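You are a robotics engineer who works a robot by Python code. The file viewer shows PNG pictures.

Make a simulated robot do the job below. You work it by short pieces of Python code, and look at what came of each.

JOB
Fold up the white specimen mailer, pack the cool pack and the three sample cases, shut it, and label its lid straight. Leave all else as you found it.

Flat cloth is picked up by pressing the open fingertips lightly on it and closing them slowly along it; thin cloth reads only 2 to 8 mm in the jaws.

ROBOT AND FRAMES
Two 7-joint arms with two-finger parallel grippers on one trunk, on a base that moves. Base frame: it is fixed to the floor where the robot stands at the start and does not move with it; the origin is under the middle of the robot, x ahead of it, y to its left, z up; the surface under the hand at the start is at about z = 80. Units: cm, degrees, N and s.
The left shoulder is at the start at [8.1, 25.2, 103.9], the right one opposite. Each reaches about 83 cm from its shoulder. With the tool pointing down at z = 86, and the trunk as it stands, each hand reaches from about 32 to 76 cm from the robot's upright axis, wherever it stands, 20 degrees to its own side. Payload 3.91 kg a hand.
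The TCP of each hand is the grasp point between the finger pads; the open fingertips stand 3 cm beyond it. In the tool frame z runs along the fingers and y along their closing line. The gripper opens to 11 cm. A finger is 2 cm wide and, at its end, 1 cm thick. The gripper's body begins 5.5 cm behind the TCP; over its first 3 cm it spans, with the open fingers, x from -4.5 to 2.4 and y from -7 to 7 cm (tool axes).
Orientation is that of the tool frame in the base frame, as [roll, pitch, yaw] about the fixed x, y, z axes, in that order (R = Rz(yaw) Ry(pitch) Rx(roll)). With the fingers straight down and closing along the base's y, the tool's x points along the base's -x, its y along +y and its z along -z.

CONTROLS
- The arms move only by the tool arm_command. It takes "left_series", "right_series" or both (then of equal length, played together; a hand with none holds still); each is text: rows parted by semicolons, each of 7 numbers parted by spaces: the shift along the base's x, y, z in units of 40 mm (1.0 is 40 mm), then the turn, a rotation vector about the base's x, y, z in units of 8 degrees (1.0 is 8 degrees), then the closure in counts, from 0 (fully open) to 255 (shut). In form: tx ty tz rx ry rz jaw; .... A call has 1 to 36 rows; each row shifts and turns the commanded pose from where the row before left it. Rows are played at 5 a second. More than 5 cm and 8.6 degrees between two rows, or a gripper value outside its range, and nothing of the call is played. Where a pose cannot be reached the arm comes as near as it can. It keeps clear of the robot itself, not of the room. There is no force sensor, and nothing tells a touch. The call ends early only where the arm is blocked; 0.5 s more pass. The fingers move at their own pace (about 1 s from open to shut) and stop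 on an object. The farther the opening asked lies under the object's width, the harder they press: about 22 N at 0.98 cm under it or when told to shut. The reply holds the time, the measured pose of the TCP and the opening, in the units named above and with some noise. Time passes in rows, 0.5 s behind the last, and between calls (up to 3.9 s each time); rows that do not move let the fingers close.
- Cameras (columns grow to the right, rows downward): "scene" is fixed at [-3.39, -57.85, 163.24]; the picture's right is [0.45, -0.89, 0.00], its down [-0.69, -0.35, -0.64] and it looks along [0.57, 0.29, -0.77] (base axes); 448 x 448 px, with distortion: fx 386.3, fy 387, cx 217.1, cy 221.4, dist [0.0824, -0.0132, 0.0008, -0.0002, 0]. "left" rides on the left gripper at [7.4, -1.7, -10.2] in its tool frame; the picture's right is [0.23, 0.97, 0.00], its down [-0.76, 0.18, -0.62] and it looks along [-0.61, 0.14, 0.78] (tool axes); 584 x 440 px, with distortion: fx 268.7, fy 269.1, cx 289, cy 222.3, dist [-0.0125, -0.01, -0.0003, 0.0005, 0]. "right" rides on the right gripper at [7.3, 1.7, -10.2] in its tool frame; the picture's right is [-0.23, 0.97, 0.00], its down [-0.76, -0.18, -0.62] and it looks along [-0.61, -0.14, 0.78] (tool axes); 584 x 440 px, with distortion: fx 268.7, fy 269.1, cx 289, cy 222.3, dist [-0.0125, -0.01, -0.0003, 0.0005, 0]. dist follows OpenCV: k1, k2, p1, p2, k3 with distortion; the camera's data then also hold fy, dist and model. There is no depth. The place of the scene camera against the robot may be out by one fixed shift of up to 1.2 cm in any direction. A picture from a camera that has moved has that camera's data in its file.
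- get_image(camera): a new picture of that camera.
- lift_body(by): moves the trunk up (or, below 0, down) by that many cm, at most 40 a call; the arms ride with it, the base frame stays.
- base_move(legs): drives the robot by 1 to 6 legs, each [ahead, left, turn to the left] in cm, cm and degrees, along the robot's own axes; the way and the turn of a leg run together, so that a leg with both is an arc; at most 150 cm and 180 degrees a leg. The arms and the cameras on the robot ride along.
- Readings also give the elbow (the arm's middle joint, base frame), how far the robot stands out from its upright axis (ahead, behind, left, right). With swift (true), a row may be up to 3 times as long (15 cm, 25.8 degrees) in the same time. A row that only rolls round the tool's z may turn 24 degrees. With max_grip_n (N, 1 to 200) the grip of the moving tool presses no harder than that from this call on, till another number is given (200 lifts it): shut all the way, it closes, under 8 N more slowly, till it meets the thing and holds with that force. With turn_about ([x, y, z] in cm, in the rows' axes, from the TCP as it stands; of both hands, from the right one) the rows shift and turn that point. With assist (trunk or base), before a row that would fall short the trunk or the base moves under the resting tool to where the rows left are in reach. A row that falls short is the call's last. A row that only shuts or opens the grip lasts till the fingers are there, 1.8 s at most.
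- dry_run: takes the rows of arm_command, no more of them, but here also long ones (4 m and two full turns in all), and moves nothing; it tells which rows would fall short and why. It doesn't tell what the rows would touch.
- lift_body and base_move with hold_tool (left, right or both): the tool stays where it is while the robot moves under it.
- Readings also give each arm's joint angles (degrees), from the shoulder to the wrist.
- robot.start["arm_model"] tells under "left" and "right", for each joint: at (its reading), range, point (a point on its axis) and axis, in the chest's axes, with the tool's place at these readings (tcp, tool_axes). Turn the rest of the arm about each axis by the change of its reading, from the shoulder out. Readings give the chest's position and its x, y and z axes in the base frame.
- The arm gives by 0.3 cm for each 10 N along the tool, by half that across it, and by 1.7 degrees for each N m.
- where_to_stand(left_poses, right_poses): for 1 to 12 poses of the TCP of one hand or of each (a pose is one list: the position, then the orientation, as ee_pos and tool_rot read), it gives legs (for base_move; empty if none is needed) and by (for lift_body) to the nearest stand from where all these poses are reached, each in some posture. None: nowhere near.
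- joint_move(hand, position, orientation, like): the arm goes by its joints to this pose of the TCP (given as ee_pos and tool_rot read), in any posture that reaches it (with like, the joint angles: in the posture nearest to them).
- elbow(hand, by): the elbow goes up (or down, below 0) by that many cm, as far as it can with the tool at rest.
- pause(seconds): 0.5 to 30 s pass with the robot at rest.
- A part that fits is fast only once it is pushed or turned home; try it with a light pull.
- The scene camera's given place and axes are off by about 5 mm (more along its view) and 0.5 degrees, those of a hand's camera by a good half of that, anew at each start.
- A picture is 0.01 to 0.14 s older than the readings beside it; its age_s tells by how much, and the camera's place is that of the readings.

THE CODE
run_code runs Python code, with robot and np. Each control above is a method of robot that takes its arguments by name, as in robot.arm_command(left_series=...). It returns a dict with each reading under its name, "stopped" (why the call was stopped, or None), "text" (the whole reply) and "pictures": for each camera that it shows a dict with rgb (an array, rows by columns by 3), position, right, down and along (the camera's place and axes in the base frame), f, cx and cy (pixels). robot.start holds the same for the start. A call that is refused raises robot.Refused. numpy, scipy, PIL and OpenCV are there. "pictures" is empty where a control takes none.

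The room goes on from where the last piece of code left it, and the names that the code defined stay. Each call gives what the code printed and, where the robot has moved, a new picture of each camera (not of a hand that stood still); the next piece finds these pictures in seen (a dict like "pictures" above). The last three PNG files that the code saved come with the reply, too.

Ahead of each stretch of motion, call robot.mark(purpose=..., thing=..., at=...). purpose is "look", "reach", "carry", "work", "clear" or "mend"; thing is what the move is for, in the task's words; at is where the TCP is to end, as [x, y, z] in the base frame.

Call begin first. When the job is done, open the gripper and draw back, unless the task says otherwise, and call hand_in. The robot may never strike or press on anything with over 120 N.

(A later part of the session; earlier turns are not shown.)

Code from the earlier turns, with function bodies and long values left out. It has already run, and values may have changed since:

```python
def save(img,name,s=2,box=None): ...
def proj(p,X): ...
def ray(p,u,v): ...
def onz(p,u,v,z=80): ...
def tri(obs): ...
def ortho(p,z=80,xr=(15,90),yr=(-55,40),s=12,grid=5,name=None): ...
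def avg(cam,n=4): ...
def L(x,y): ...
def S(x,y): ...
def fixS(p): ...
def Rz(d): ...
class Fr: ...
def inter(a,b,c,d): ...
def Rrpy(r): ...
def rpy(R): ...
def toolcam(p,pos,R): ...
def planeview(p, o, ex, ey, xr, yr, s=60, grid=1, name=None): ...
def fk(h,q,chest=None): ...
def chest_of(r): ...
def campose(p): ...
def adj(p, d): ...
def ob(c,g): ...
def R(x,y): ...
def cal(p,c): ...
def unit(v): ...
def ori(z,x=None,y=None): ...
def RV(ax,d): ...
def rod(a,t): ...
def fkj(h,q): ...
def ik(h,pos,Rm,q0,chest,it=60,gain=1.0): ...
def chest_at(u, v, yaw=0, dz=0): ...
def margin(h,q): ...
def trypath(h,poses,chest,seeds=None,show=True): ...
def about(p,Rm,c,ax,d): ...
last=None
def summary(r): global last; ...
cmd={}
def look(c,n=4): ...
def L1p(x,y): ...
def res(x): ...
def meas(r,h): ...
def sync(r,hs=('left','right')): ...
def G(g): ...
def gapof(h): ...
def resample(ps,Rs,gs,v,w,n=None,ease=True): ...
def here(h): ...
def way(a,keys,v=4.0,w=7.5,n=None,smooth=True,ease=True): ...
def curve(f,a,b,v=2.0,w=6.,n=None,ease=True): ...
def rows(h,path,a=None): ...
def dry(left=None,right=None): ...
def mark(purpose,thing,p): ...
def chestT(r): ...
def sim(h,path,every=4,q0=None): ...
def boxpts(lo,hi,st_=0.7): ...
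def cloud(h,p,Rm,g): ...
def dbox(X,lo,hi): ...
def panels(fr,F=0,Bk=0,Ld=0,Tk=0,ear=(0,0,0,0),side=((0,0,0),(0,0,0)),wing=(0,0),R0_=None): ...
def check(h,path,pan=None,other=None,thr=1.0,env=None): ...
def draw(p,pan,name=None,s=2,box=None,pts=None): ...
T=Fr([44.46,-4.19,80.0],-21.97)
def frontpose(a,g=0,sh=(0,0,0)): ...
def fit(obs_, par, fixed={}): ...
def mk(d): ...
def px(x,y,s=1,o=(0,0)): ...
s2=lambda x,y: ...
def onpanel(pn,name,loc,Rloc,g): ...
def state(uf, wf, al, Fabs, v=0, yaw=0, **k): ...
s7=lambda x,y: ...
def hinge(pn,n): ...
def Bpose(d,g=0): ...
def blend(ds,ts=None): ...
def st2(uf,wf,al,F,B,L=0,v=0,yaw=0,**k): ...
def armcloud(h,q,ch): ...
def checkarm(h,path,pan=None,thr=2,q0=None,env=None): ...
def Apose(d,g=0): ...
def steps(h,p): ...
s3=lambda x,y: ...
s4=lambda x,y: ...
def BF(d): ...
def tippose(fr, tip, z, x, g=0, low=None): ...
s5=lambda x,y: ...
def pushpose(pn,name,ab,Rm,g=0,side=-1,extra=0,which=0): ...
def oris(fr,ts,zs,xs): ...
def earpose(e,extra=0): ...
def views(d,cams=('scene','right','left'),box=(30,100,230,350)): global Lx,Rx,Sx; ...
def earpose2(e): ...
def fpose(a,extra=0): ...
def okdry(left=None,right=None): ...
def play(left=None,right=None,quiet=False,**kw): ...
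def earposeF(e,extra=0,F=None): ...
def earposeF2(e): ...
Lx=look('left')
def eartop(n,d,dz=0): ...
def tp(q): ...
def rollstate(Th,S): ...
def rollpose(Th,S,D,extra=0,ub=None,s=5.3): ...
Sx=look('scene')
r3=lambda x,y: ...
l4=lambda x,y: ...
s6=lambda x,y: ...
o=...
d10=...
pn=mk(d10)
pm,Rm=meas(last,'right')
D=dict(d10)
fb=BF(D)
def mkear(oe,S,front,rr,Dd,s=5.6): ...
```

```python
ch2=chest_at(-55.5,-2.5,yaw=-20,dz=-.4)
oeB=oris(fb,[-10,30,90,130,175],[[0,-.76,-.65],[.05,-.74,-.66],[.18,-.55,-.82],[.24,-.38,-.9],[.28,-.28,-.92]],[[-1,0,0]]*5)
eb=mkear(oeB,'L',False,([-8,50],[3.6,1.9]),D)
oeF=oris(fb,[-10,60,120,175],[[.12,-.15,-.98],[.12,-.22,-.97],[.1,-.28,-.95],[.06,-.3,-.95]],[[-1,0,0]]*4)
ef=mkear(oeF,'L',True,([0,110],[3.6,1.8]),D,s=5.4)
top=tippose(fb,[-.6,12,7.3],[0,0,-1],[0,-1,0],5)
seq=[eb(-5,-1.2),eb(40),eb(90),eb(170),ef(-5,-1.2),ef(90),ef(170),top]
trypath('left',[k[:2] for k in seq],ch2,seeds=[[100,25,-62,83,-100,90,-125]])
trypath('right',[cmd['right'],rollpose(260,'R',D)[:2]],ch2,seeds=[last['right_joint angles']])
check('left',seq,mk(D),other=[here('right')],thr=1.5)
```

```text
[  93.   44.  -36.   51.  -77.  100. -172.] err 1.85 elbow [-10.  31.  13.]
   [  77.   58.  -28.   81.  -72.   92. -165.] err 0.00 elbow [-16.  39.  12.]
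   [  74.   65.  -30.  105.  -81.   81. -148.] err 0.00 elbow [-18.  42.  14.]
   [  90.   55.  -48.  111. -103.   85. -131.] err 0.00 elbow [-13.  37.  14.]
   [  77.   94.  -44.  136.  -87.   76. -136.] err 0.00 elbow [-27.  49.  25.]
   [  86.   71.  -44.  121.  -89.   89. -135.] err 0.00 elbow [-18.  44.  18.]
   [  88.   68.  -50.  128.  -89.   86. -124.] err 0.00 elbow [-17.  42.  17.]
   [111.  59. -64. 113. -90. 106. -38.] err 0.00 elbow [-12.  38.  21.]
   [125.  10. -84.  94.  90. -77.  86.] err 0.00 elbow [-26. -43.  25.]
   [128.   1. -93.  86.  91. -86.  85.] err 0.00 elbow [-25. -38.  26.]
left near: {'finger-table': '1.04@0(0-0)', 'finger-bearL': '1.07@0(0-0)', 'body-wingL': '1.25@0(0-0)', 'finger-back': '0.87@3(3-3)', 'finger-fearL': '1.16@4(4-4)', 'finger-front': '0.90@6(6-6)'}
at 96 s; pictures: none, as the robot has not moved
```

```python
a0=here('left');wp=tippose(fb,[1.5,17,10],[.18,-.5,-.85],[-1,-.4,0])
pl=way(a0,[(a0[0]+[0,.5,4],),wp],v=3.5);check('left',pl[1:],mk(D),other=[here('right')],thr=1.5)
mark('reach','left back ear',wp[0]);r=play(left=pl)
hd=last['robot x, y, heading'][2]-T.yaw;cur=T.l(list(last['robot x, y, heading'][:2])+[80])[:2]
def leg(u,v,yaw):
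    hd=last['robot x, y, heading'][2]-T.yaw;cur=T.l(list(last['robot x, y, heading'][:2])+[80])
    th=yaw-hd;dl=Rz(-(hd+th/2))@(np.array([u,v,0])-cur);k=np.sinc(np.radians(th)/2/np.pi)
    return [round(float(dl[0]/k),2),round(float(dl[1]/k),2),round(float(th),2)]
print(leg(-55.5,-2.5,-19))
```

```text
left near: {}
left T-pos [ 3.48 15.84 12.6 ] z[-0.01 -0.53 -0.85] x[-1.   -0.01  0.02] gap 0.00 q[ 106.   34.  -49.   76.  -86.   97. -141.] | err [-0.06 -0.05  0.06] 0.3deg
right T-pos [ -7.64 -10.74  10.58] z[ 0.16  0.29 -0.94] x[-0.93  0.36 -0.05] gap 5.99 q[125.  34. -84. 110.  88. -77.  98.] | err [-0.06  0.23  0.44] 0.7deg
t 98.6 stopped None robot [-57.77  -4.29] 0.2699999999999996 chest z 104.91
TEXT ["left joints allow a turn about the tool's z of: [30.0, -310.0]"]
[1.96, 2.14, -19.27]
at 99 s; pictures: scene, left
```

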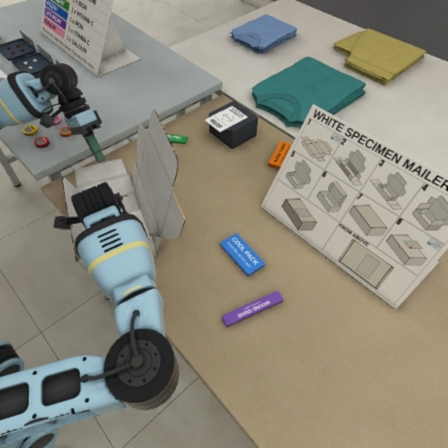

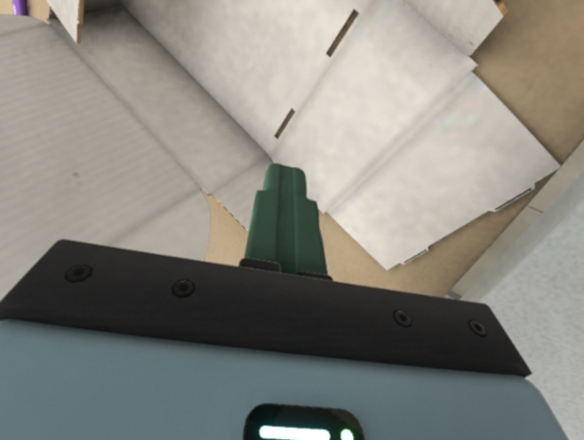

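```python
before={h:meas(last,h) for h in cmd}
mark('reach','left back ear',wp[0])
r=robot.base_move(legs=[leg(-55.5,-2.5,-19)],hold_tool='both');summary(r)
print([l for l in r['text'].split('\n') if not l.startswith(('time','left_','right_','trunk travel','stands','chest'))])
views(D,('scene','right','left'))
```

```text
left T-pos [ 3.44 15.71 12.38] z[-0.01 -0.53 -0.85] x[-1.   -0.01  0.02] gap 0.00 q[  87.   71.  -36.  103.  -74.   87. -131.] | err [-0.09 -0.18 -0.16] 0.2deg
right T-pos [ -7.59 -10.8   10.43] z[ 0.16  0.29 -0.94] x[-0.93  0.36 -0.05] gap 6.00 q[126.  11. -84.  95.  91. -77.  87.] | err [-0.02  0.16  0.29] 0.5deg
t 102.1 stopped None robot [-56.14  -2.5 ] -19.03 chest z 104.76
['robot x, y, heading: [-8.54, 14.49, -41.0]']
at 102 s; pictures: scene, a.png, b.png, c.png
```

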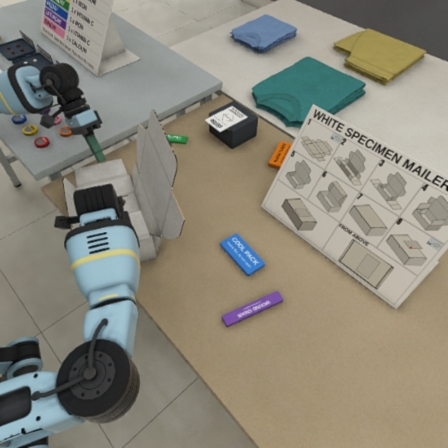

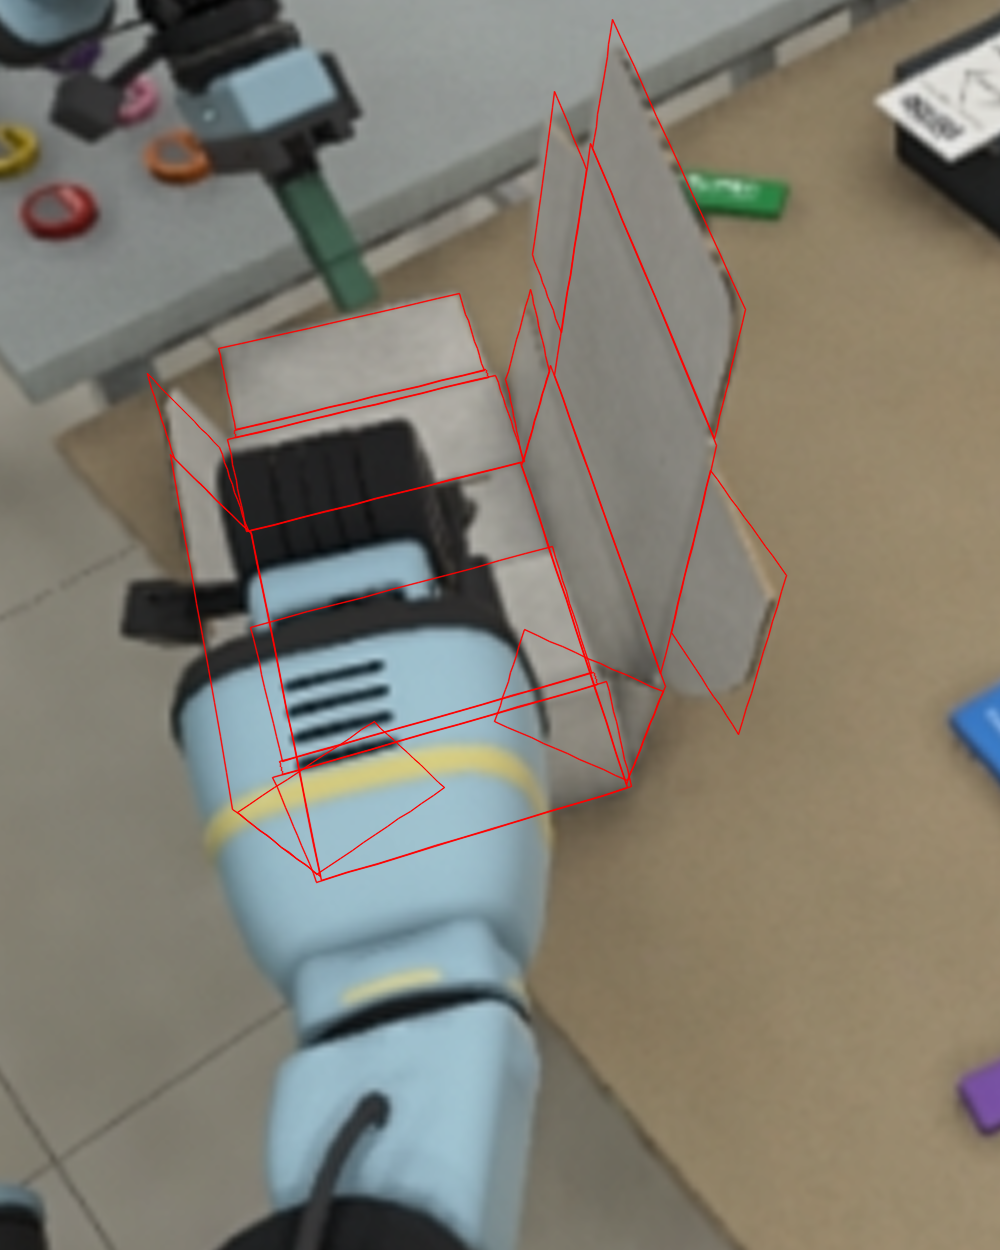

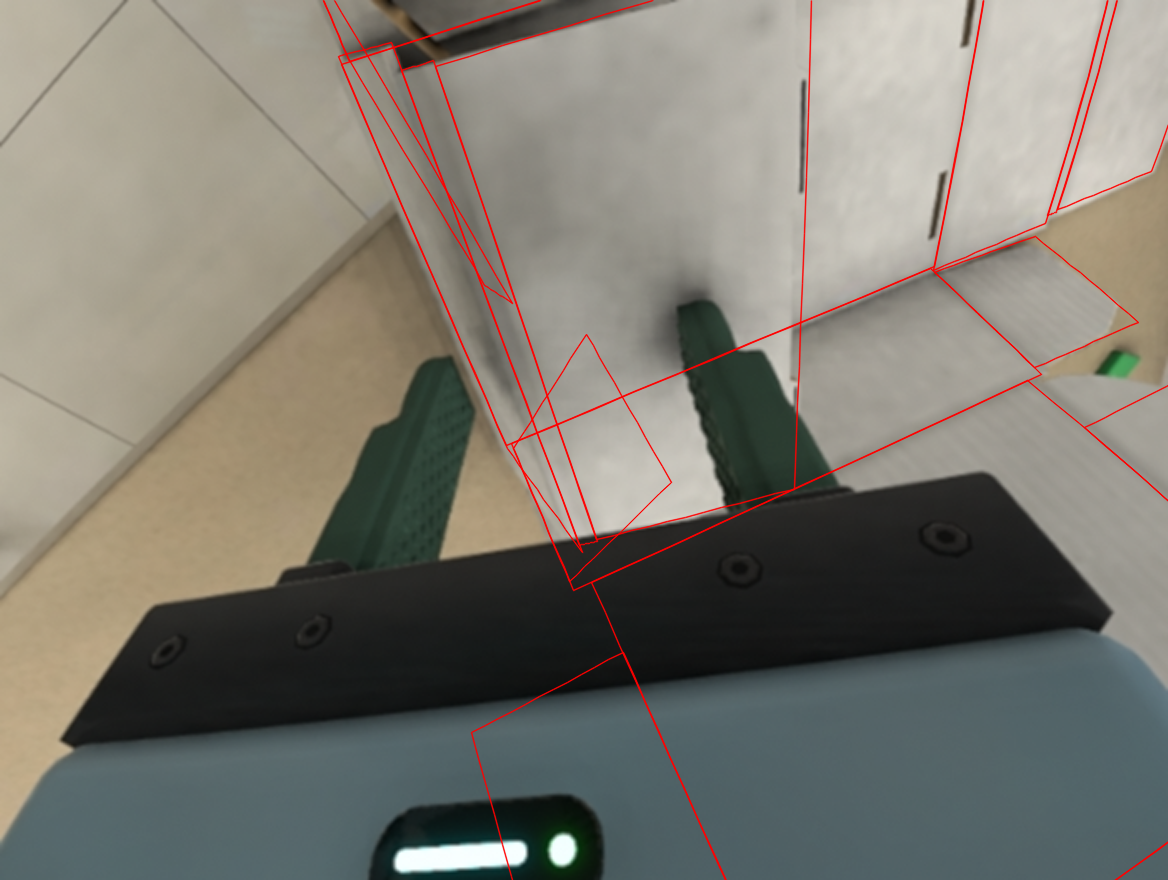

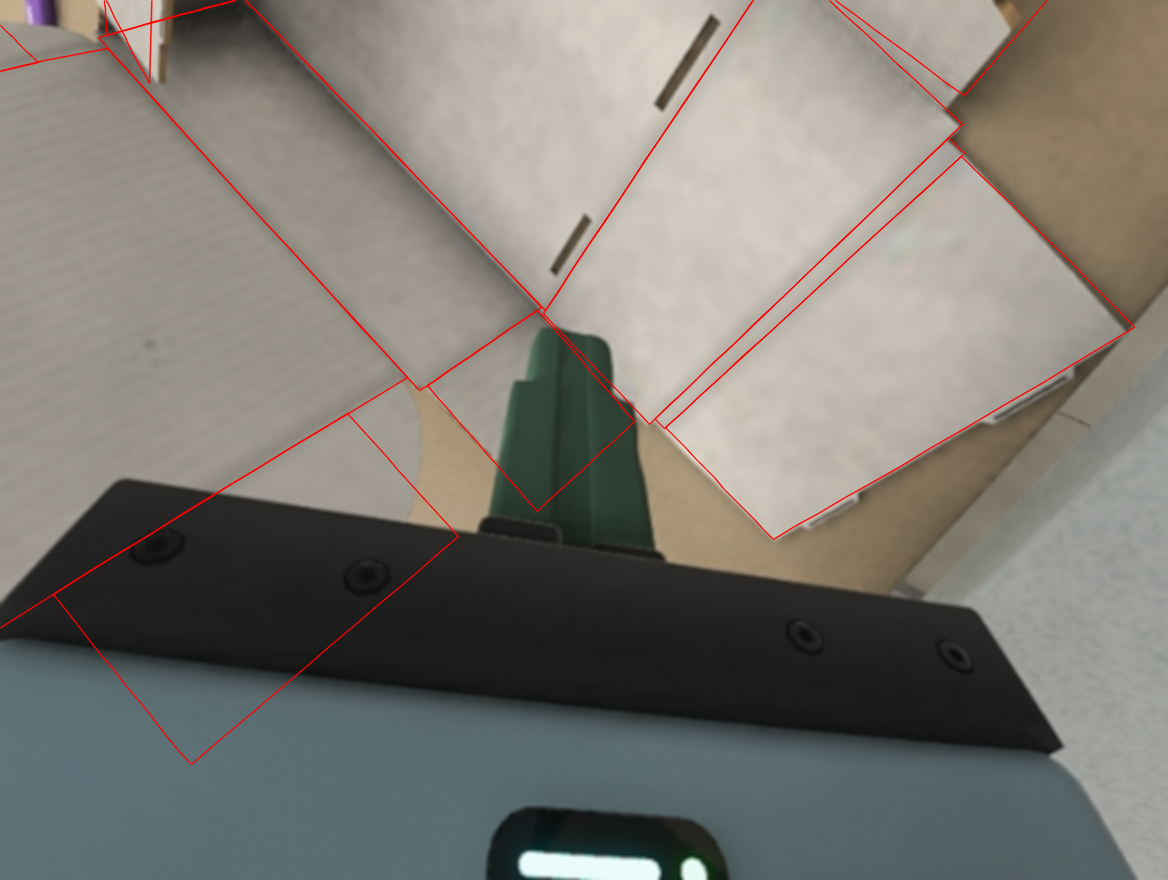

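```python
sync(last,['left'])
oeB=oris(fb,[-10,30,90,130,175],[[0,-.76,-.65],[.05,-.74,-.66],[.18,-.55,-.82],[.24,-.38,-.9],[.28,-.28,-.92]],[[-1,-.3,.3],[-1,-.2,.2],[-1,-.1,0],[-1,0,0],[-1,0,0]])
eb=mkear(oeB,'L',False,([-8,50],[3.8,1.9]),D)
e0=eb(-6,-1.1);es=np.linspace(-6,171,21)[1:];pe=[eb(e) for e in es]
pa=way(here('left'),[(e0[0]+fb.R@[-2.5,5.2,4.2],e0[1]),(e0[0]+fb.R@[0,3.0,2.0],),e0],v=3.5)
check('left',pa,mk(D),thr=1.5);check('left',pe,lambda i:mk(dict(D,eBL=es[i])),other=[here('right')],thr=1.5)
checkarm('left',pa+pe,mk(D),thr=3);sim('left',pa+pe,4);dry(left=pa+pe);print(steps('left',pa+pe))
```

```text
left near: {'finger-bearL': '1.16@6(4-6)', 'finger-table': '1.18@6(6-6)', 'body-wingL': '1.10@6(6-6)'}
left near: {'finger-bearL': '-0.00@9(0-19)', 'finger-back': '0.77@19(19-19)'}
left arm near: {'greyitems': '2.9@10'}
   0 [  88.   69.  -37.   98.  -73.   89. -134.] e0.0 elbow [-18.  43.  18.]
   4 [ 102.   46.  -45.   44.  -71.  104. -159.] e0.0 elbow [-10.  32.  16.]
   8 [  92.   53.  -44.   65.  -66.   94. -154.] e0.0 elbow [-13.  36.  14.]
   12 [  84.   62.  -41.   84.  -67.   85. -153.] e0.0 elbow [-17.  41.  14.]
   16 [  83.   67.  -41.  101.  -75.   78. -147.] e0.0 elbow [-18.  43.  16.]
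   20 [  87.   64.  -45.  110.  -88.   79. -138.] e0.0 elbow [-17.  41.  16.]
   24 [  93.   58.  -51.  111.  -98.   82. -132.] e0.0 elbow [-14.  38.  15.]
   26 [  95.   55.  -55.  109. -102.   82. -131.] e0.0 elbow [-13.  37.  15.]
left min margin 11 max err 0.00
27 rows: every row is in reach
(np.float64(3.3462832365422797), np.float64(7.14316620234212))
at 102 s; pictures: scene
```

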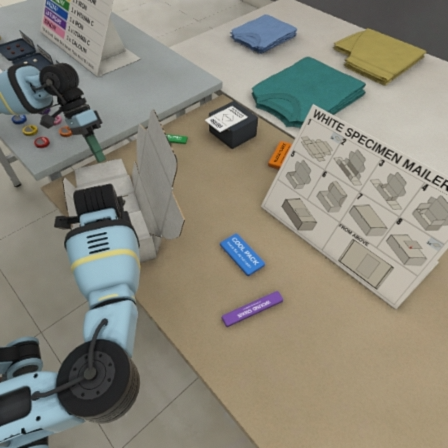

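```python
mark('reach','left back ear',e0[0]);r=play(left=pa)
assert np.linalg.norm(meas(r,'left')[0]-cmd['left'][0])<.6
mark('work','fold left back ear',pe[-1][0]);r=play(left=pe+[pe[-1]]*2)
views(dict(D,eBL=171),('right','left'))
```

```text
left T-pos [14.49 12.95  4.24] z[-0.26 -0.71 -0.65] x[-0.95  0.09  0.29] gap 0.00 q[  96.   44.  -41.   51.  -74.   99. -155.] | err [-0.1   0.31  0.12] 0.3deg
right T-pos [ -7.54 -10.7   10.71] z[ 0.16  0.29 -0.94] x[-0.93  0.36 -0.05] gap 5.89 q[126.  11. -84.  95.  91. -77.  87.] | err [0.03 0.26 0.57] 0.6deg
t 104.5 stopped None robot [-56.14  -2.5 ] -19.03 chest z 104.76
TEXT ["left joints allow a turn about the tool's z of: [10.0, -330.0]"]
left T-pos [4.29 3.96 5.41] z[ 0.15 -0.37 -0.92] x[-0.93  0.26 -0.26] gap 0.00 q[  89.   52.  -46.  109. -105.   87. -133.] | err [0.1  0.29 0.13] 0.3deg
right T-pos [ -7.49 -10.71  10.74] z[ 0.16  0.3  -0.94] x[-0.93  0.36 -0.05] gap 5.93 q[126.  11. -84.  95.  91. -76.  87.] | err [0.09 0.25 0.6 ] 0.7deg
t 109.0 stopped None robot [-56.14  -2.5 ] -19.03 chest z 104.76
TEXT ["left joints allow a turn about the tool's z of: [40.0, -320.0]"]
at 109 s; pictures: scene, left, b.png, c.png
```

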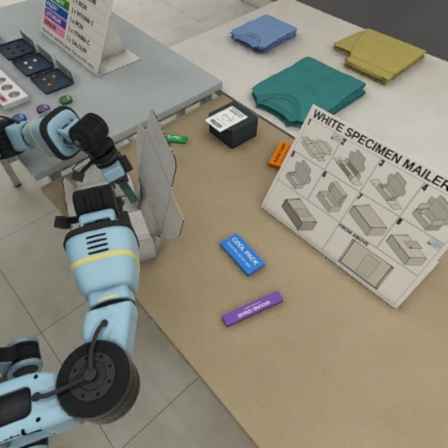

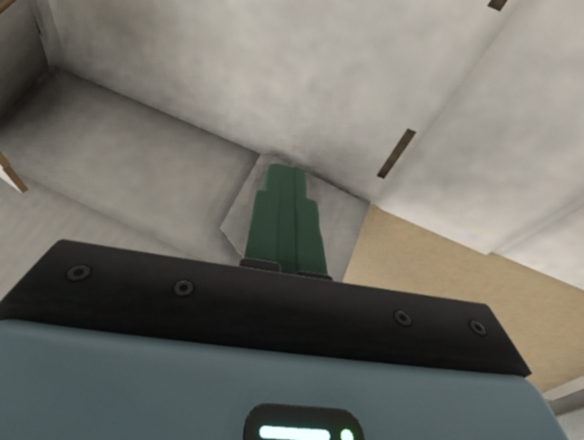

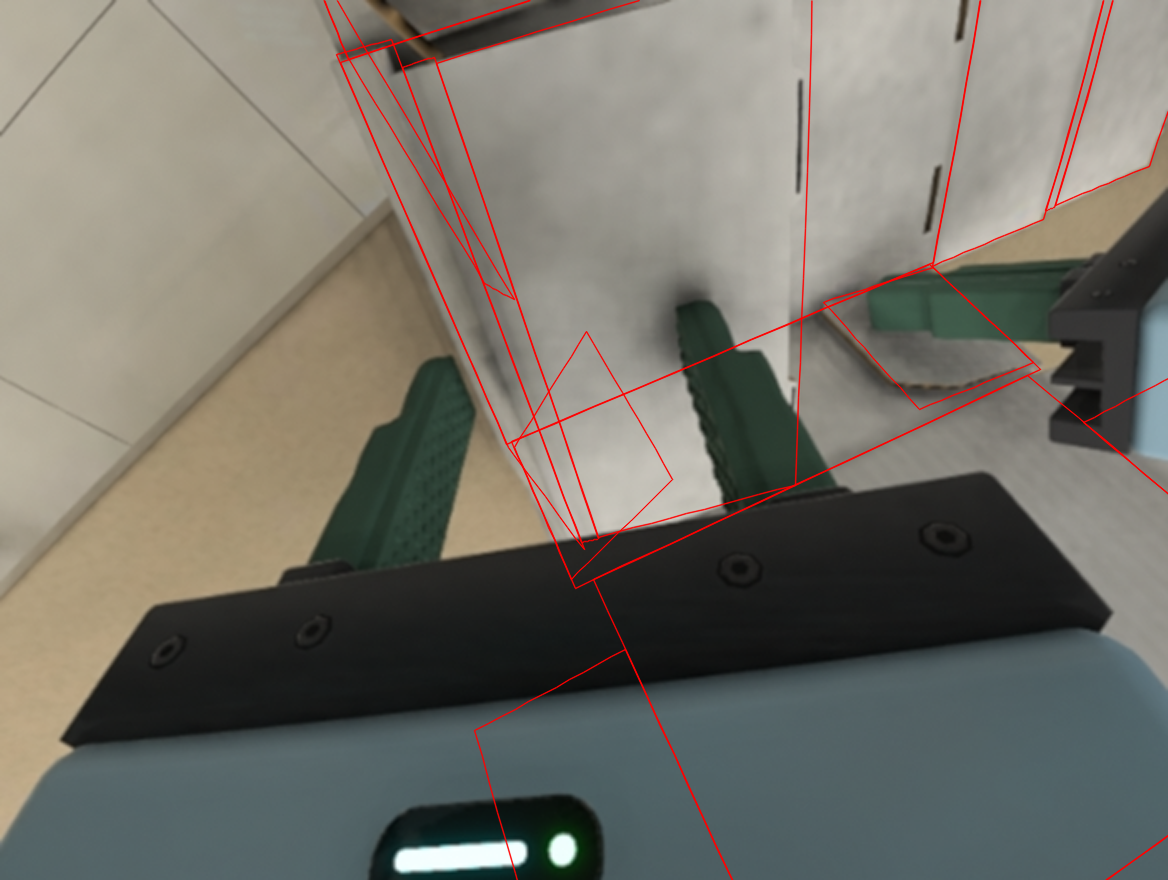

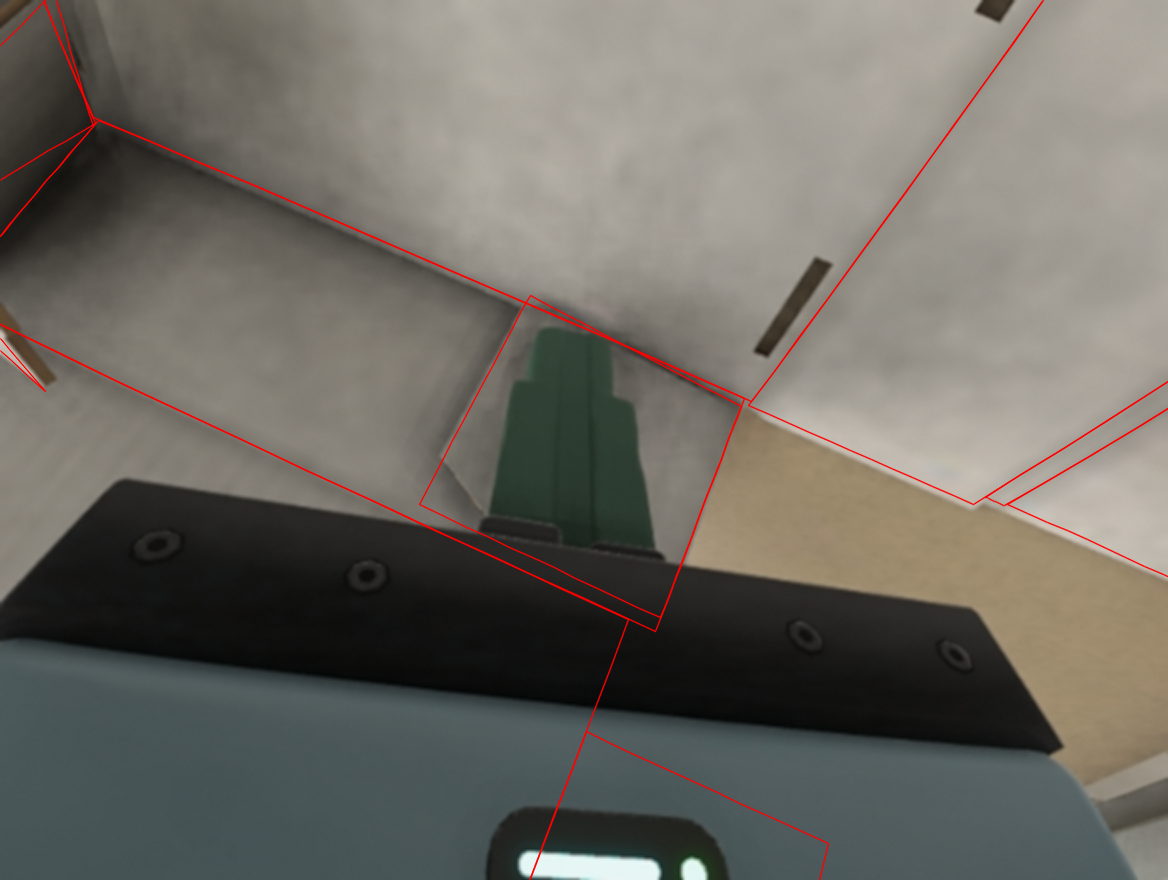

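```python
cmd['left']=(cmd['left'][0]+[0,.25,.12],cmd['left'][1])
oeB2=lambda e:oeB(max(e,110));eb2=mkear(oeB2,'L',False,([0,1],[2.3,2.3]),D)
ret=[eb2(e) for e in(158,143,128,113,98,83,70)]
ef=mkear(oeF,'L',True,([0,110],[3.6,1.8]),D,s=5.4)
f0=ef(-6,-1.2)
pa=ret+way(ret[-1],[tippose(fb,[-4,21,4],[.15,-.28,-.95],[-1,0,0]),tippose(fb,[-11.3,22,3.2],[.12,-.17,-.98],[-1,0,0]),f0],v=3.8)
esf=np.linspace(-6,171,21)[1:];pe=[ef(e) for e in esf]
check('left',pa[7:],mk(dict(D,eBL=87)),thr=1.2);check('left',pe,lambda i:mk(dict(D,eFL=esf[i],eBL=87)),other=[here('right')],thr=1.2)
checkarm('left',pa+pe,mk(D),thr=3);sim('left',pa+pe,0);print(steps('left',pa+pe));okdry(left=pa+pe)
```

```text
left near: {}
left near: {'finger-fearL': '-0.00@3(0-19)', 'finger-front': '0.80@19(19-19)'}
left arm near: {}
left min margin 8 max err 0.00
(np.float64(3.759633317966659), np.float64(5.360012994802833))
at 109 s; pictures: scene
```

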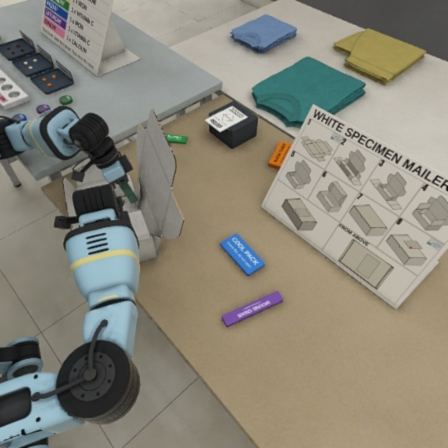

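```python
mark('reach','left front ear',f0[0]);r=play(left=pa,quiet=True)
mark('work','fold left front ear',pe[-1][0]);r=play(left=pe+[pe[-1]]*2)
views(dict(D,eBL=87,eFL=171),('right','left'))
```

```text
TEXT ["left joints allow a turn about the tool's z of: [30.0, -300.0]"]
left T-pos [-6.9   8.3   5.59] z[-0.04 -0.3  -0.95] x[-0.94  0.33 -0.06] gap 0.00 q[  80.   62.  -39.  127.  -92.   94. -125.] | err [0.33 0.1  0.34] 0.3deg
right T-pos [ -7.55 -10.81  10.67] z[ 0.16  0.29 -0.94] x[-0.93  0.36 -0.05] gap 5.90 q[125.  11. -84.  95.  91. -77.  87.] | err [0.02 0.15 0.53] 0.2deg
t 117.3 stopped None robot [-56.14  -2.5 ] -19.03 chest z 104.96
TEXT ["left joints allow a turn about the tool's z of: [40.0, -300.0]"]
at 118 s; pictures: scene, left, b.png, c.png
```

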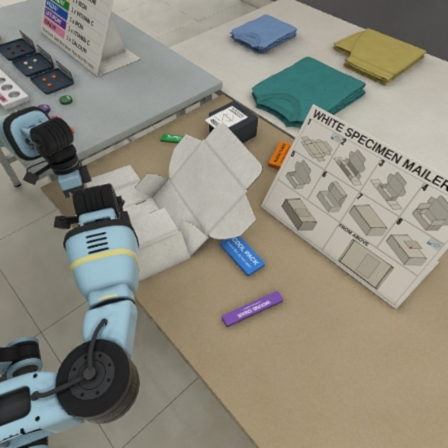

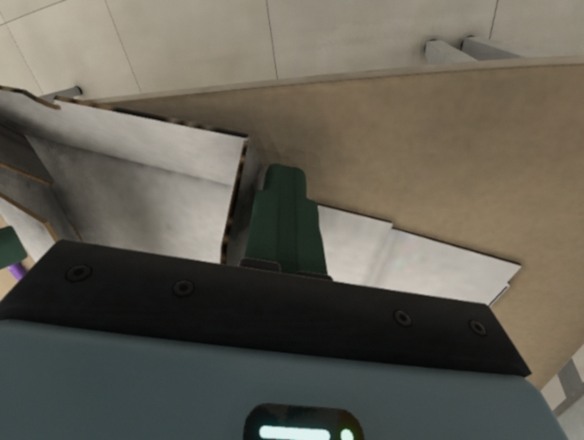

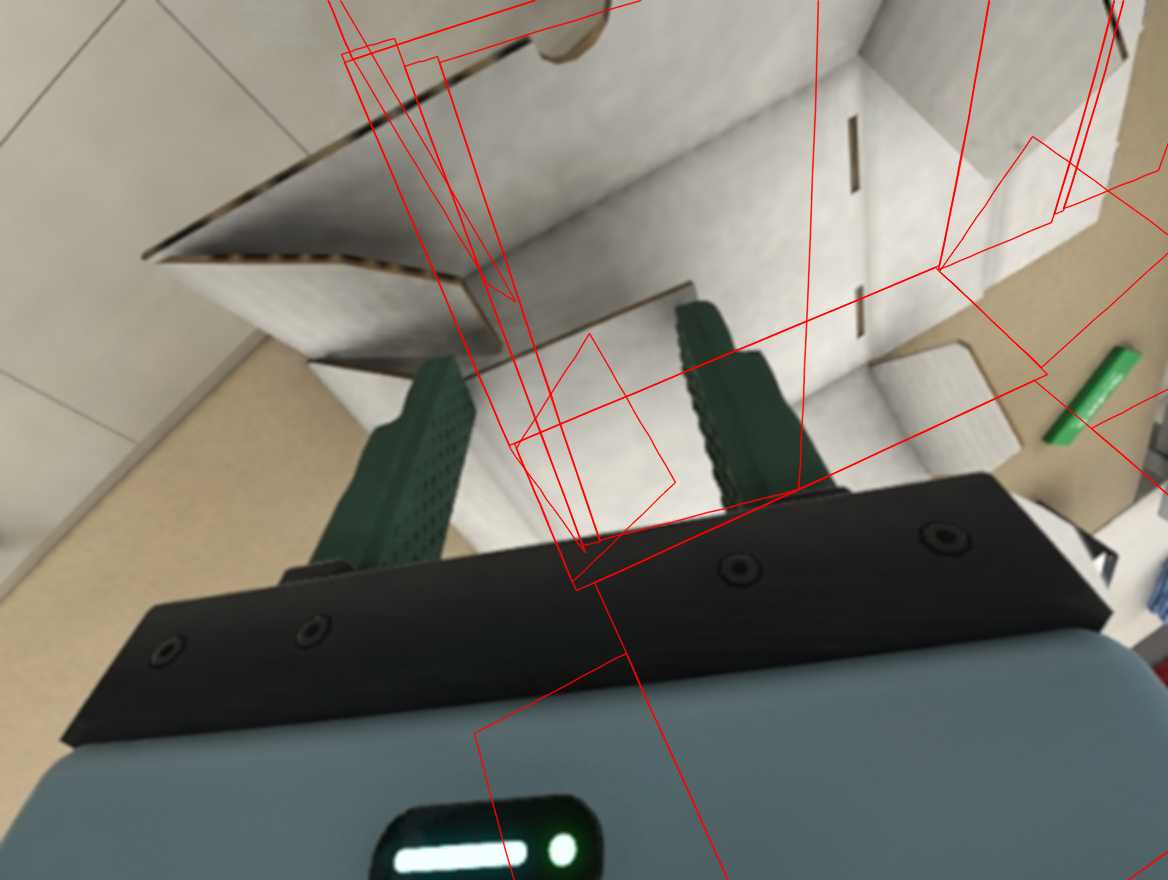

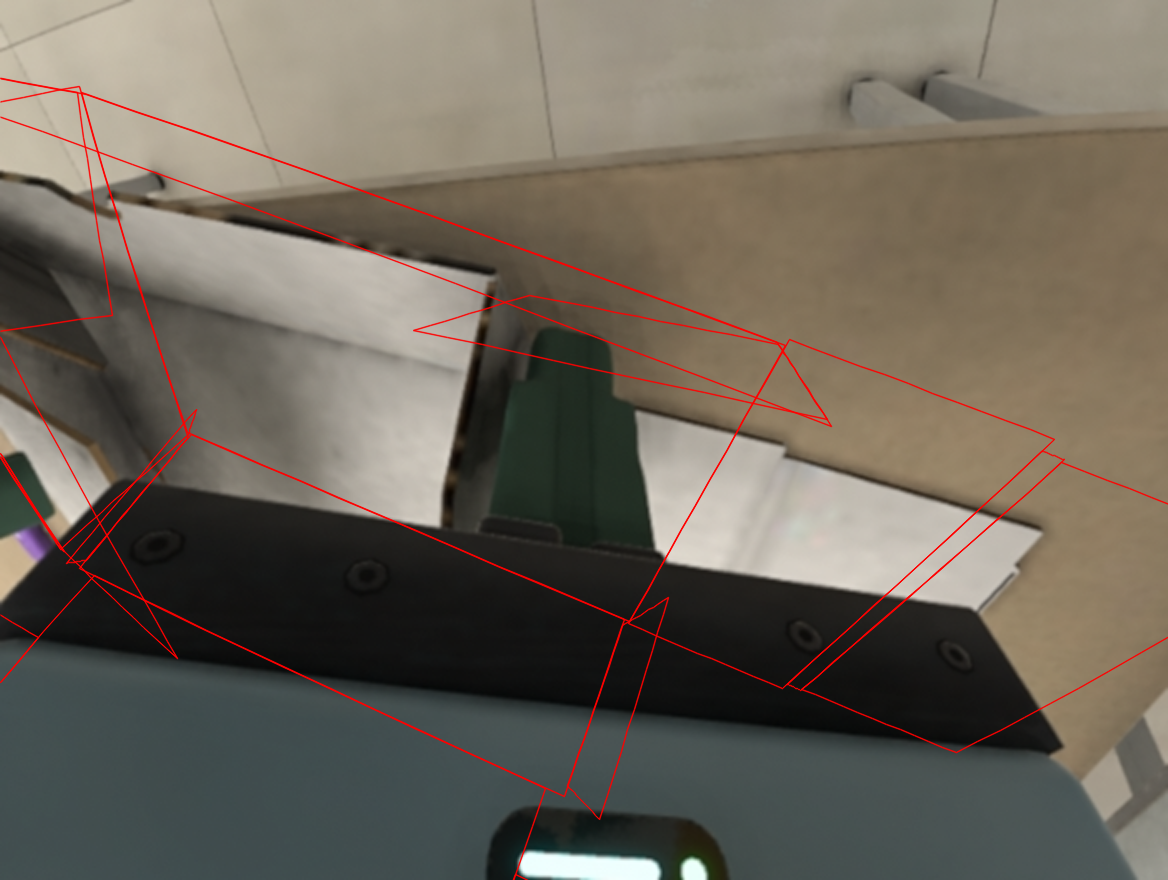

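```python
Sx=look('scene',8);save(Sx['rgb'],'a.png',6,(60,100,290,310));save(Rx['rgb'],'b.png',2.5,(40,0,584,300));save(Lx['rgb'],'c.png',2.5,(0,60,584,330))
```

```text
at 118 s; pictures: a.png, b.png, c.png
```

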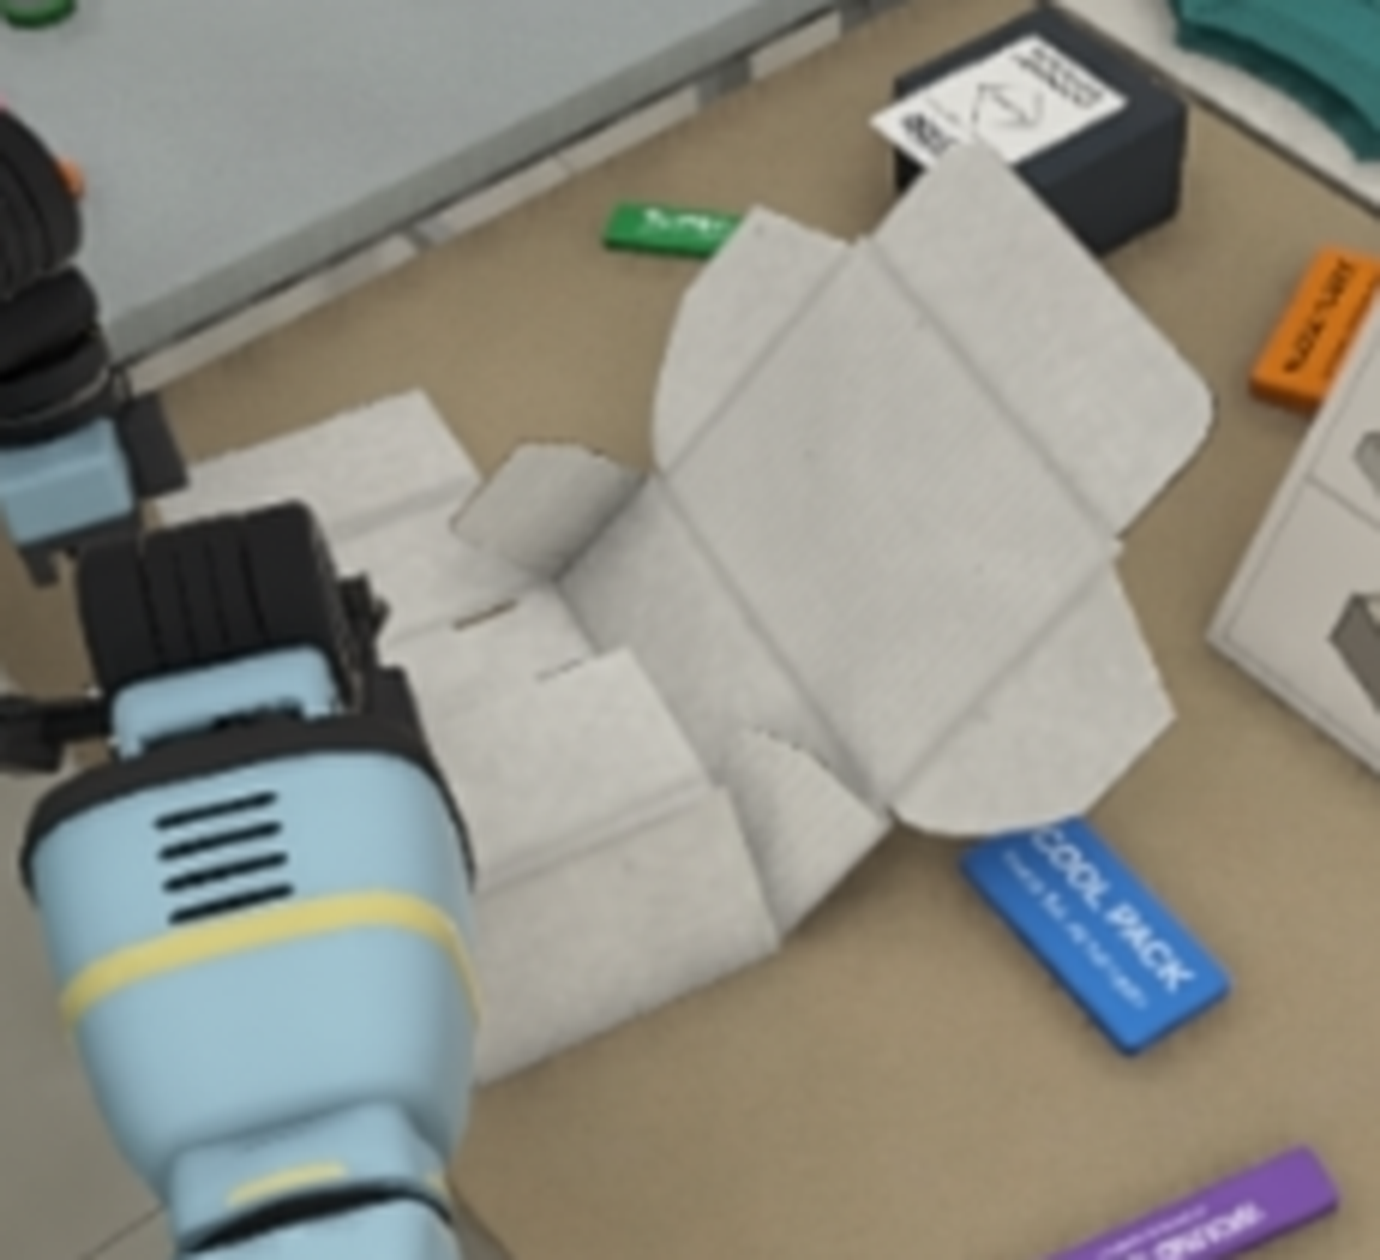

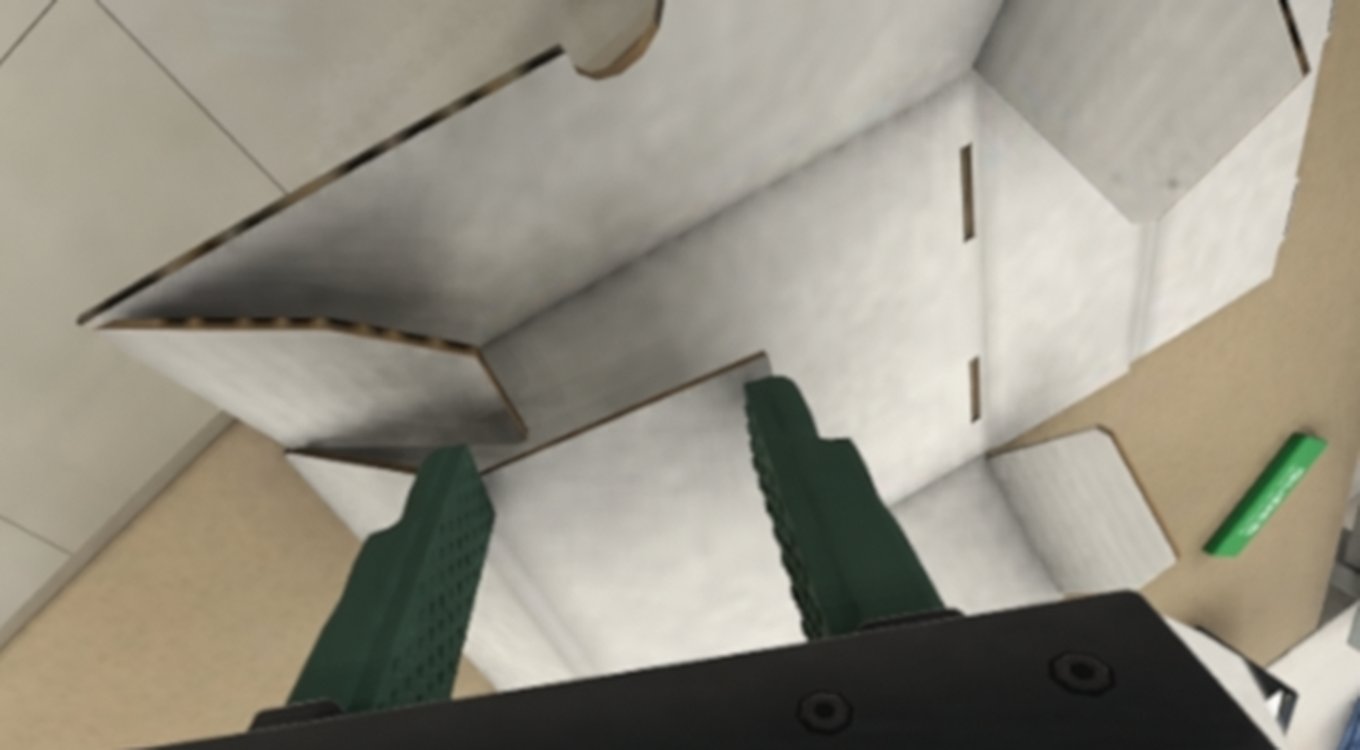

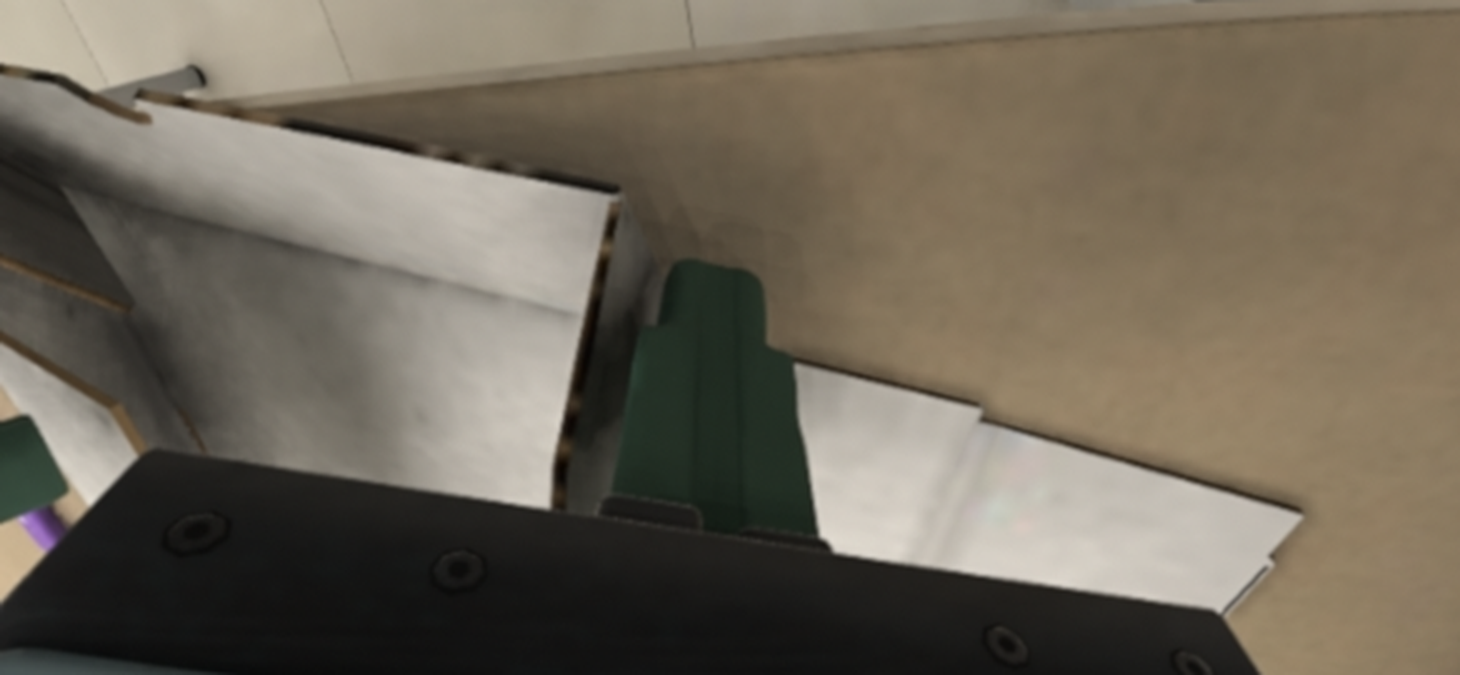

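```python
s6=lambda x,y:px(x,y,6,(60,100));r25=lambda x,y:px(x,y,2.5,(40,0));l25=lambda x,y:px(x,y,2.5,(0,60))
o=[(Rx,r25(965,146),'floor',(-5.6,11.42,.1)),(Rx,r25(969,240),'floor',(-2.5,11.42,.1)),(Rx,r25(975,358),'floor',(2.5,11.42,.1)),(Rx,r25(976,421),'floor',(5.6,11.42,.1)),(Rx,r25(1273,275),'innerL',(7.11,7.2)),
(Rx,r25(80,321),'front',(-7.45,-11.9)),(Rx,r25(563,48),'front',(-7.45,-1.05)),(Rx,r25(478,348),'fearR',(-5.7,-7.25)),(Rx,r25(525,438),'fearR',(-.4,-7.25)),(Rx,r25(287,452),'outerR',(-7.8,0,-.1)),(Rx,r25(765,352),'innerR',(-7.15,-7.2)),
(Rx,r25(1306,73),'fearL',(-5.7,7.25)),(Rx,r25(1143,225),'fearL',(-.4,7.25)),(Rx,r25(1103,428),'bearL',(.4,7.25)),(Rx,r25(1178,556),'bearL',(5.7,7.25)),
(Sx,s6(418,389),'innerL',(7.11,7.2)),(Sx,s6(515,604),'floor',(5.6,11.42,.1)),(Sx,s6(779,945),'outerR',(7.8,0)),(Sx,s6(728,787),'outerR',(7.8,-7.55)),(Sx,s6(630,649),'innerR',(7.15,-7.2)),(Sx,s6(893,812),'lid',(.3,-11.1)),(Sx,s6(662,475),'lid',(.3,11.1)),(Sx,s6(1176,716),'wingR',(12.2,-6.7)),(Sx,s6(757,206),'wingL',(12.2,6.7)),(Sx,s6(1116,540),'lid',(15,-10.7)),(Sx,s6(748,729),'bearR',(5.7,-7.25)),(Sx,s6(450,524),'bearL',(.4,7.25)),(Sx,s6(520,447),'bearL',(5.7,7.25)),
(Lx,l25(1303,513),'innerL',(-7.11,7.2)),(Lx,l25(981,405),'outerL',(-7.8,7.55)),(Lx,l25(620,190),'front',(-7.45,11.9)),(Lx,l25(131,307),'fearR',(-5.7,-7.25))]
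d11=fit(o,dict(u=3,v=-6,yaw=-15,F=50,B=35,L=5,eBR=130,eFR=130,eBL=87,eFL=80,sR=110,bR=60,iR=20,wR=-10));D=dict(d11);fb=BF(D)
draw(Rx,mk(D),'a.png');draw(Lx,mk(D),'b.png');draw(Sx,mk(D),'c.png',s=5,box=(60,100,290,310))
pn=mk(D)
for n,ab in(('fearR',(-6.85,-5)),('fearR',(-5.7,-7.25)),('bearR',(6.85,-5)),('bearR',(5.7,-7.25)),('bridgeR',(0,0)),('innerR',(0,0)),('innerR',(0,-7.2))): print(n,fb.l(pn[n][1]+pn[n][0]@[*ab,0]))
pm,Rm=meas(last,'right');print(fb.l(pm+Rm@[0,3.5,3]),fb.l(pm+Rm@[0,-3,3]));pm,Rm=meas(last,'left');print(fb.l(pm+Rm@[0,0,3]))
check('right',[meas(last,'right')+(5.9,)],pn);check('left',[meas(last,'left')+(0,)],pn)
```

```text
{'u': 0.41, 'v': -7.55, 'yaw': -11.57, 'F': 37.57, 'B': 40.99, 'L': 0.94, 'eBR': 157.64, 'eFR': 151.18, 'eBL': 90.54, 'eFL': 86.82, 'sR': 125.47, 'bR': 45.5, 'iR': -0.01, 'wR': -6.96} res [  1.8  -0.    1.7  -0.6   1.    0.5   1.4  -0.1   0.2   0.4  -2.5   3.1   0.3   0.4  -2.4  -0.1   2.3   0.1  -2.3   0.9  -0.    0.    0.4   1.8   1.7   4.3
   0.4  -0.    0.3   2.5   0.4   0.5   0.1   0.1   0.3   0.5  -0.5  -0.   -0.1  -0.   -1.1  -1.   -0.3   0.    0.1  -0.3  -0.1  -1.1   0.5   0.3  -0.   -0.1
  -1.    1.9  -0.7   0.4  -0.1  -0.8   0.5   0.7   1.8  -0.4 -76.3 -32.2]
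fearR [-11.56  -7.42   6.19]
fearR [-9.99 -5.45  6.35]
bearR [11.52 -7.18  6.03]
bearR [10.09 -5.09  5.92]
bridgeR [-0.   -7.67  6.25]
innerR [ 0.   -7.03  6.35]
innerR [-0.    0.08  7.48]
[-6.34 -0.58  8.97] [-7.29 -6.66  6.86]
[-10.28  13.16   2.73]
right near: {'finger-outerR': '0.29@0(0-0)', 'finger-bridgeR': '0.19@0(0-0)', 'finger-innerR': '0.31@0(0-0)'}
left near: {'finger-front': '0.51@0(0-0)', 'finger-fearL': '0.11@0(0-0)'}
at 118 s; pictures: a.png, b.png, c.png
```

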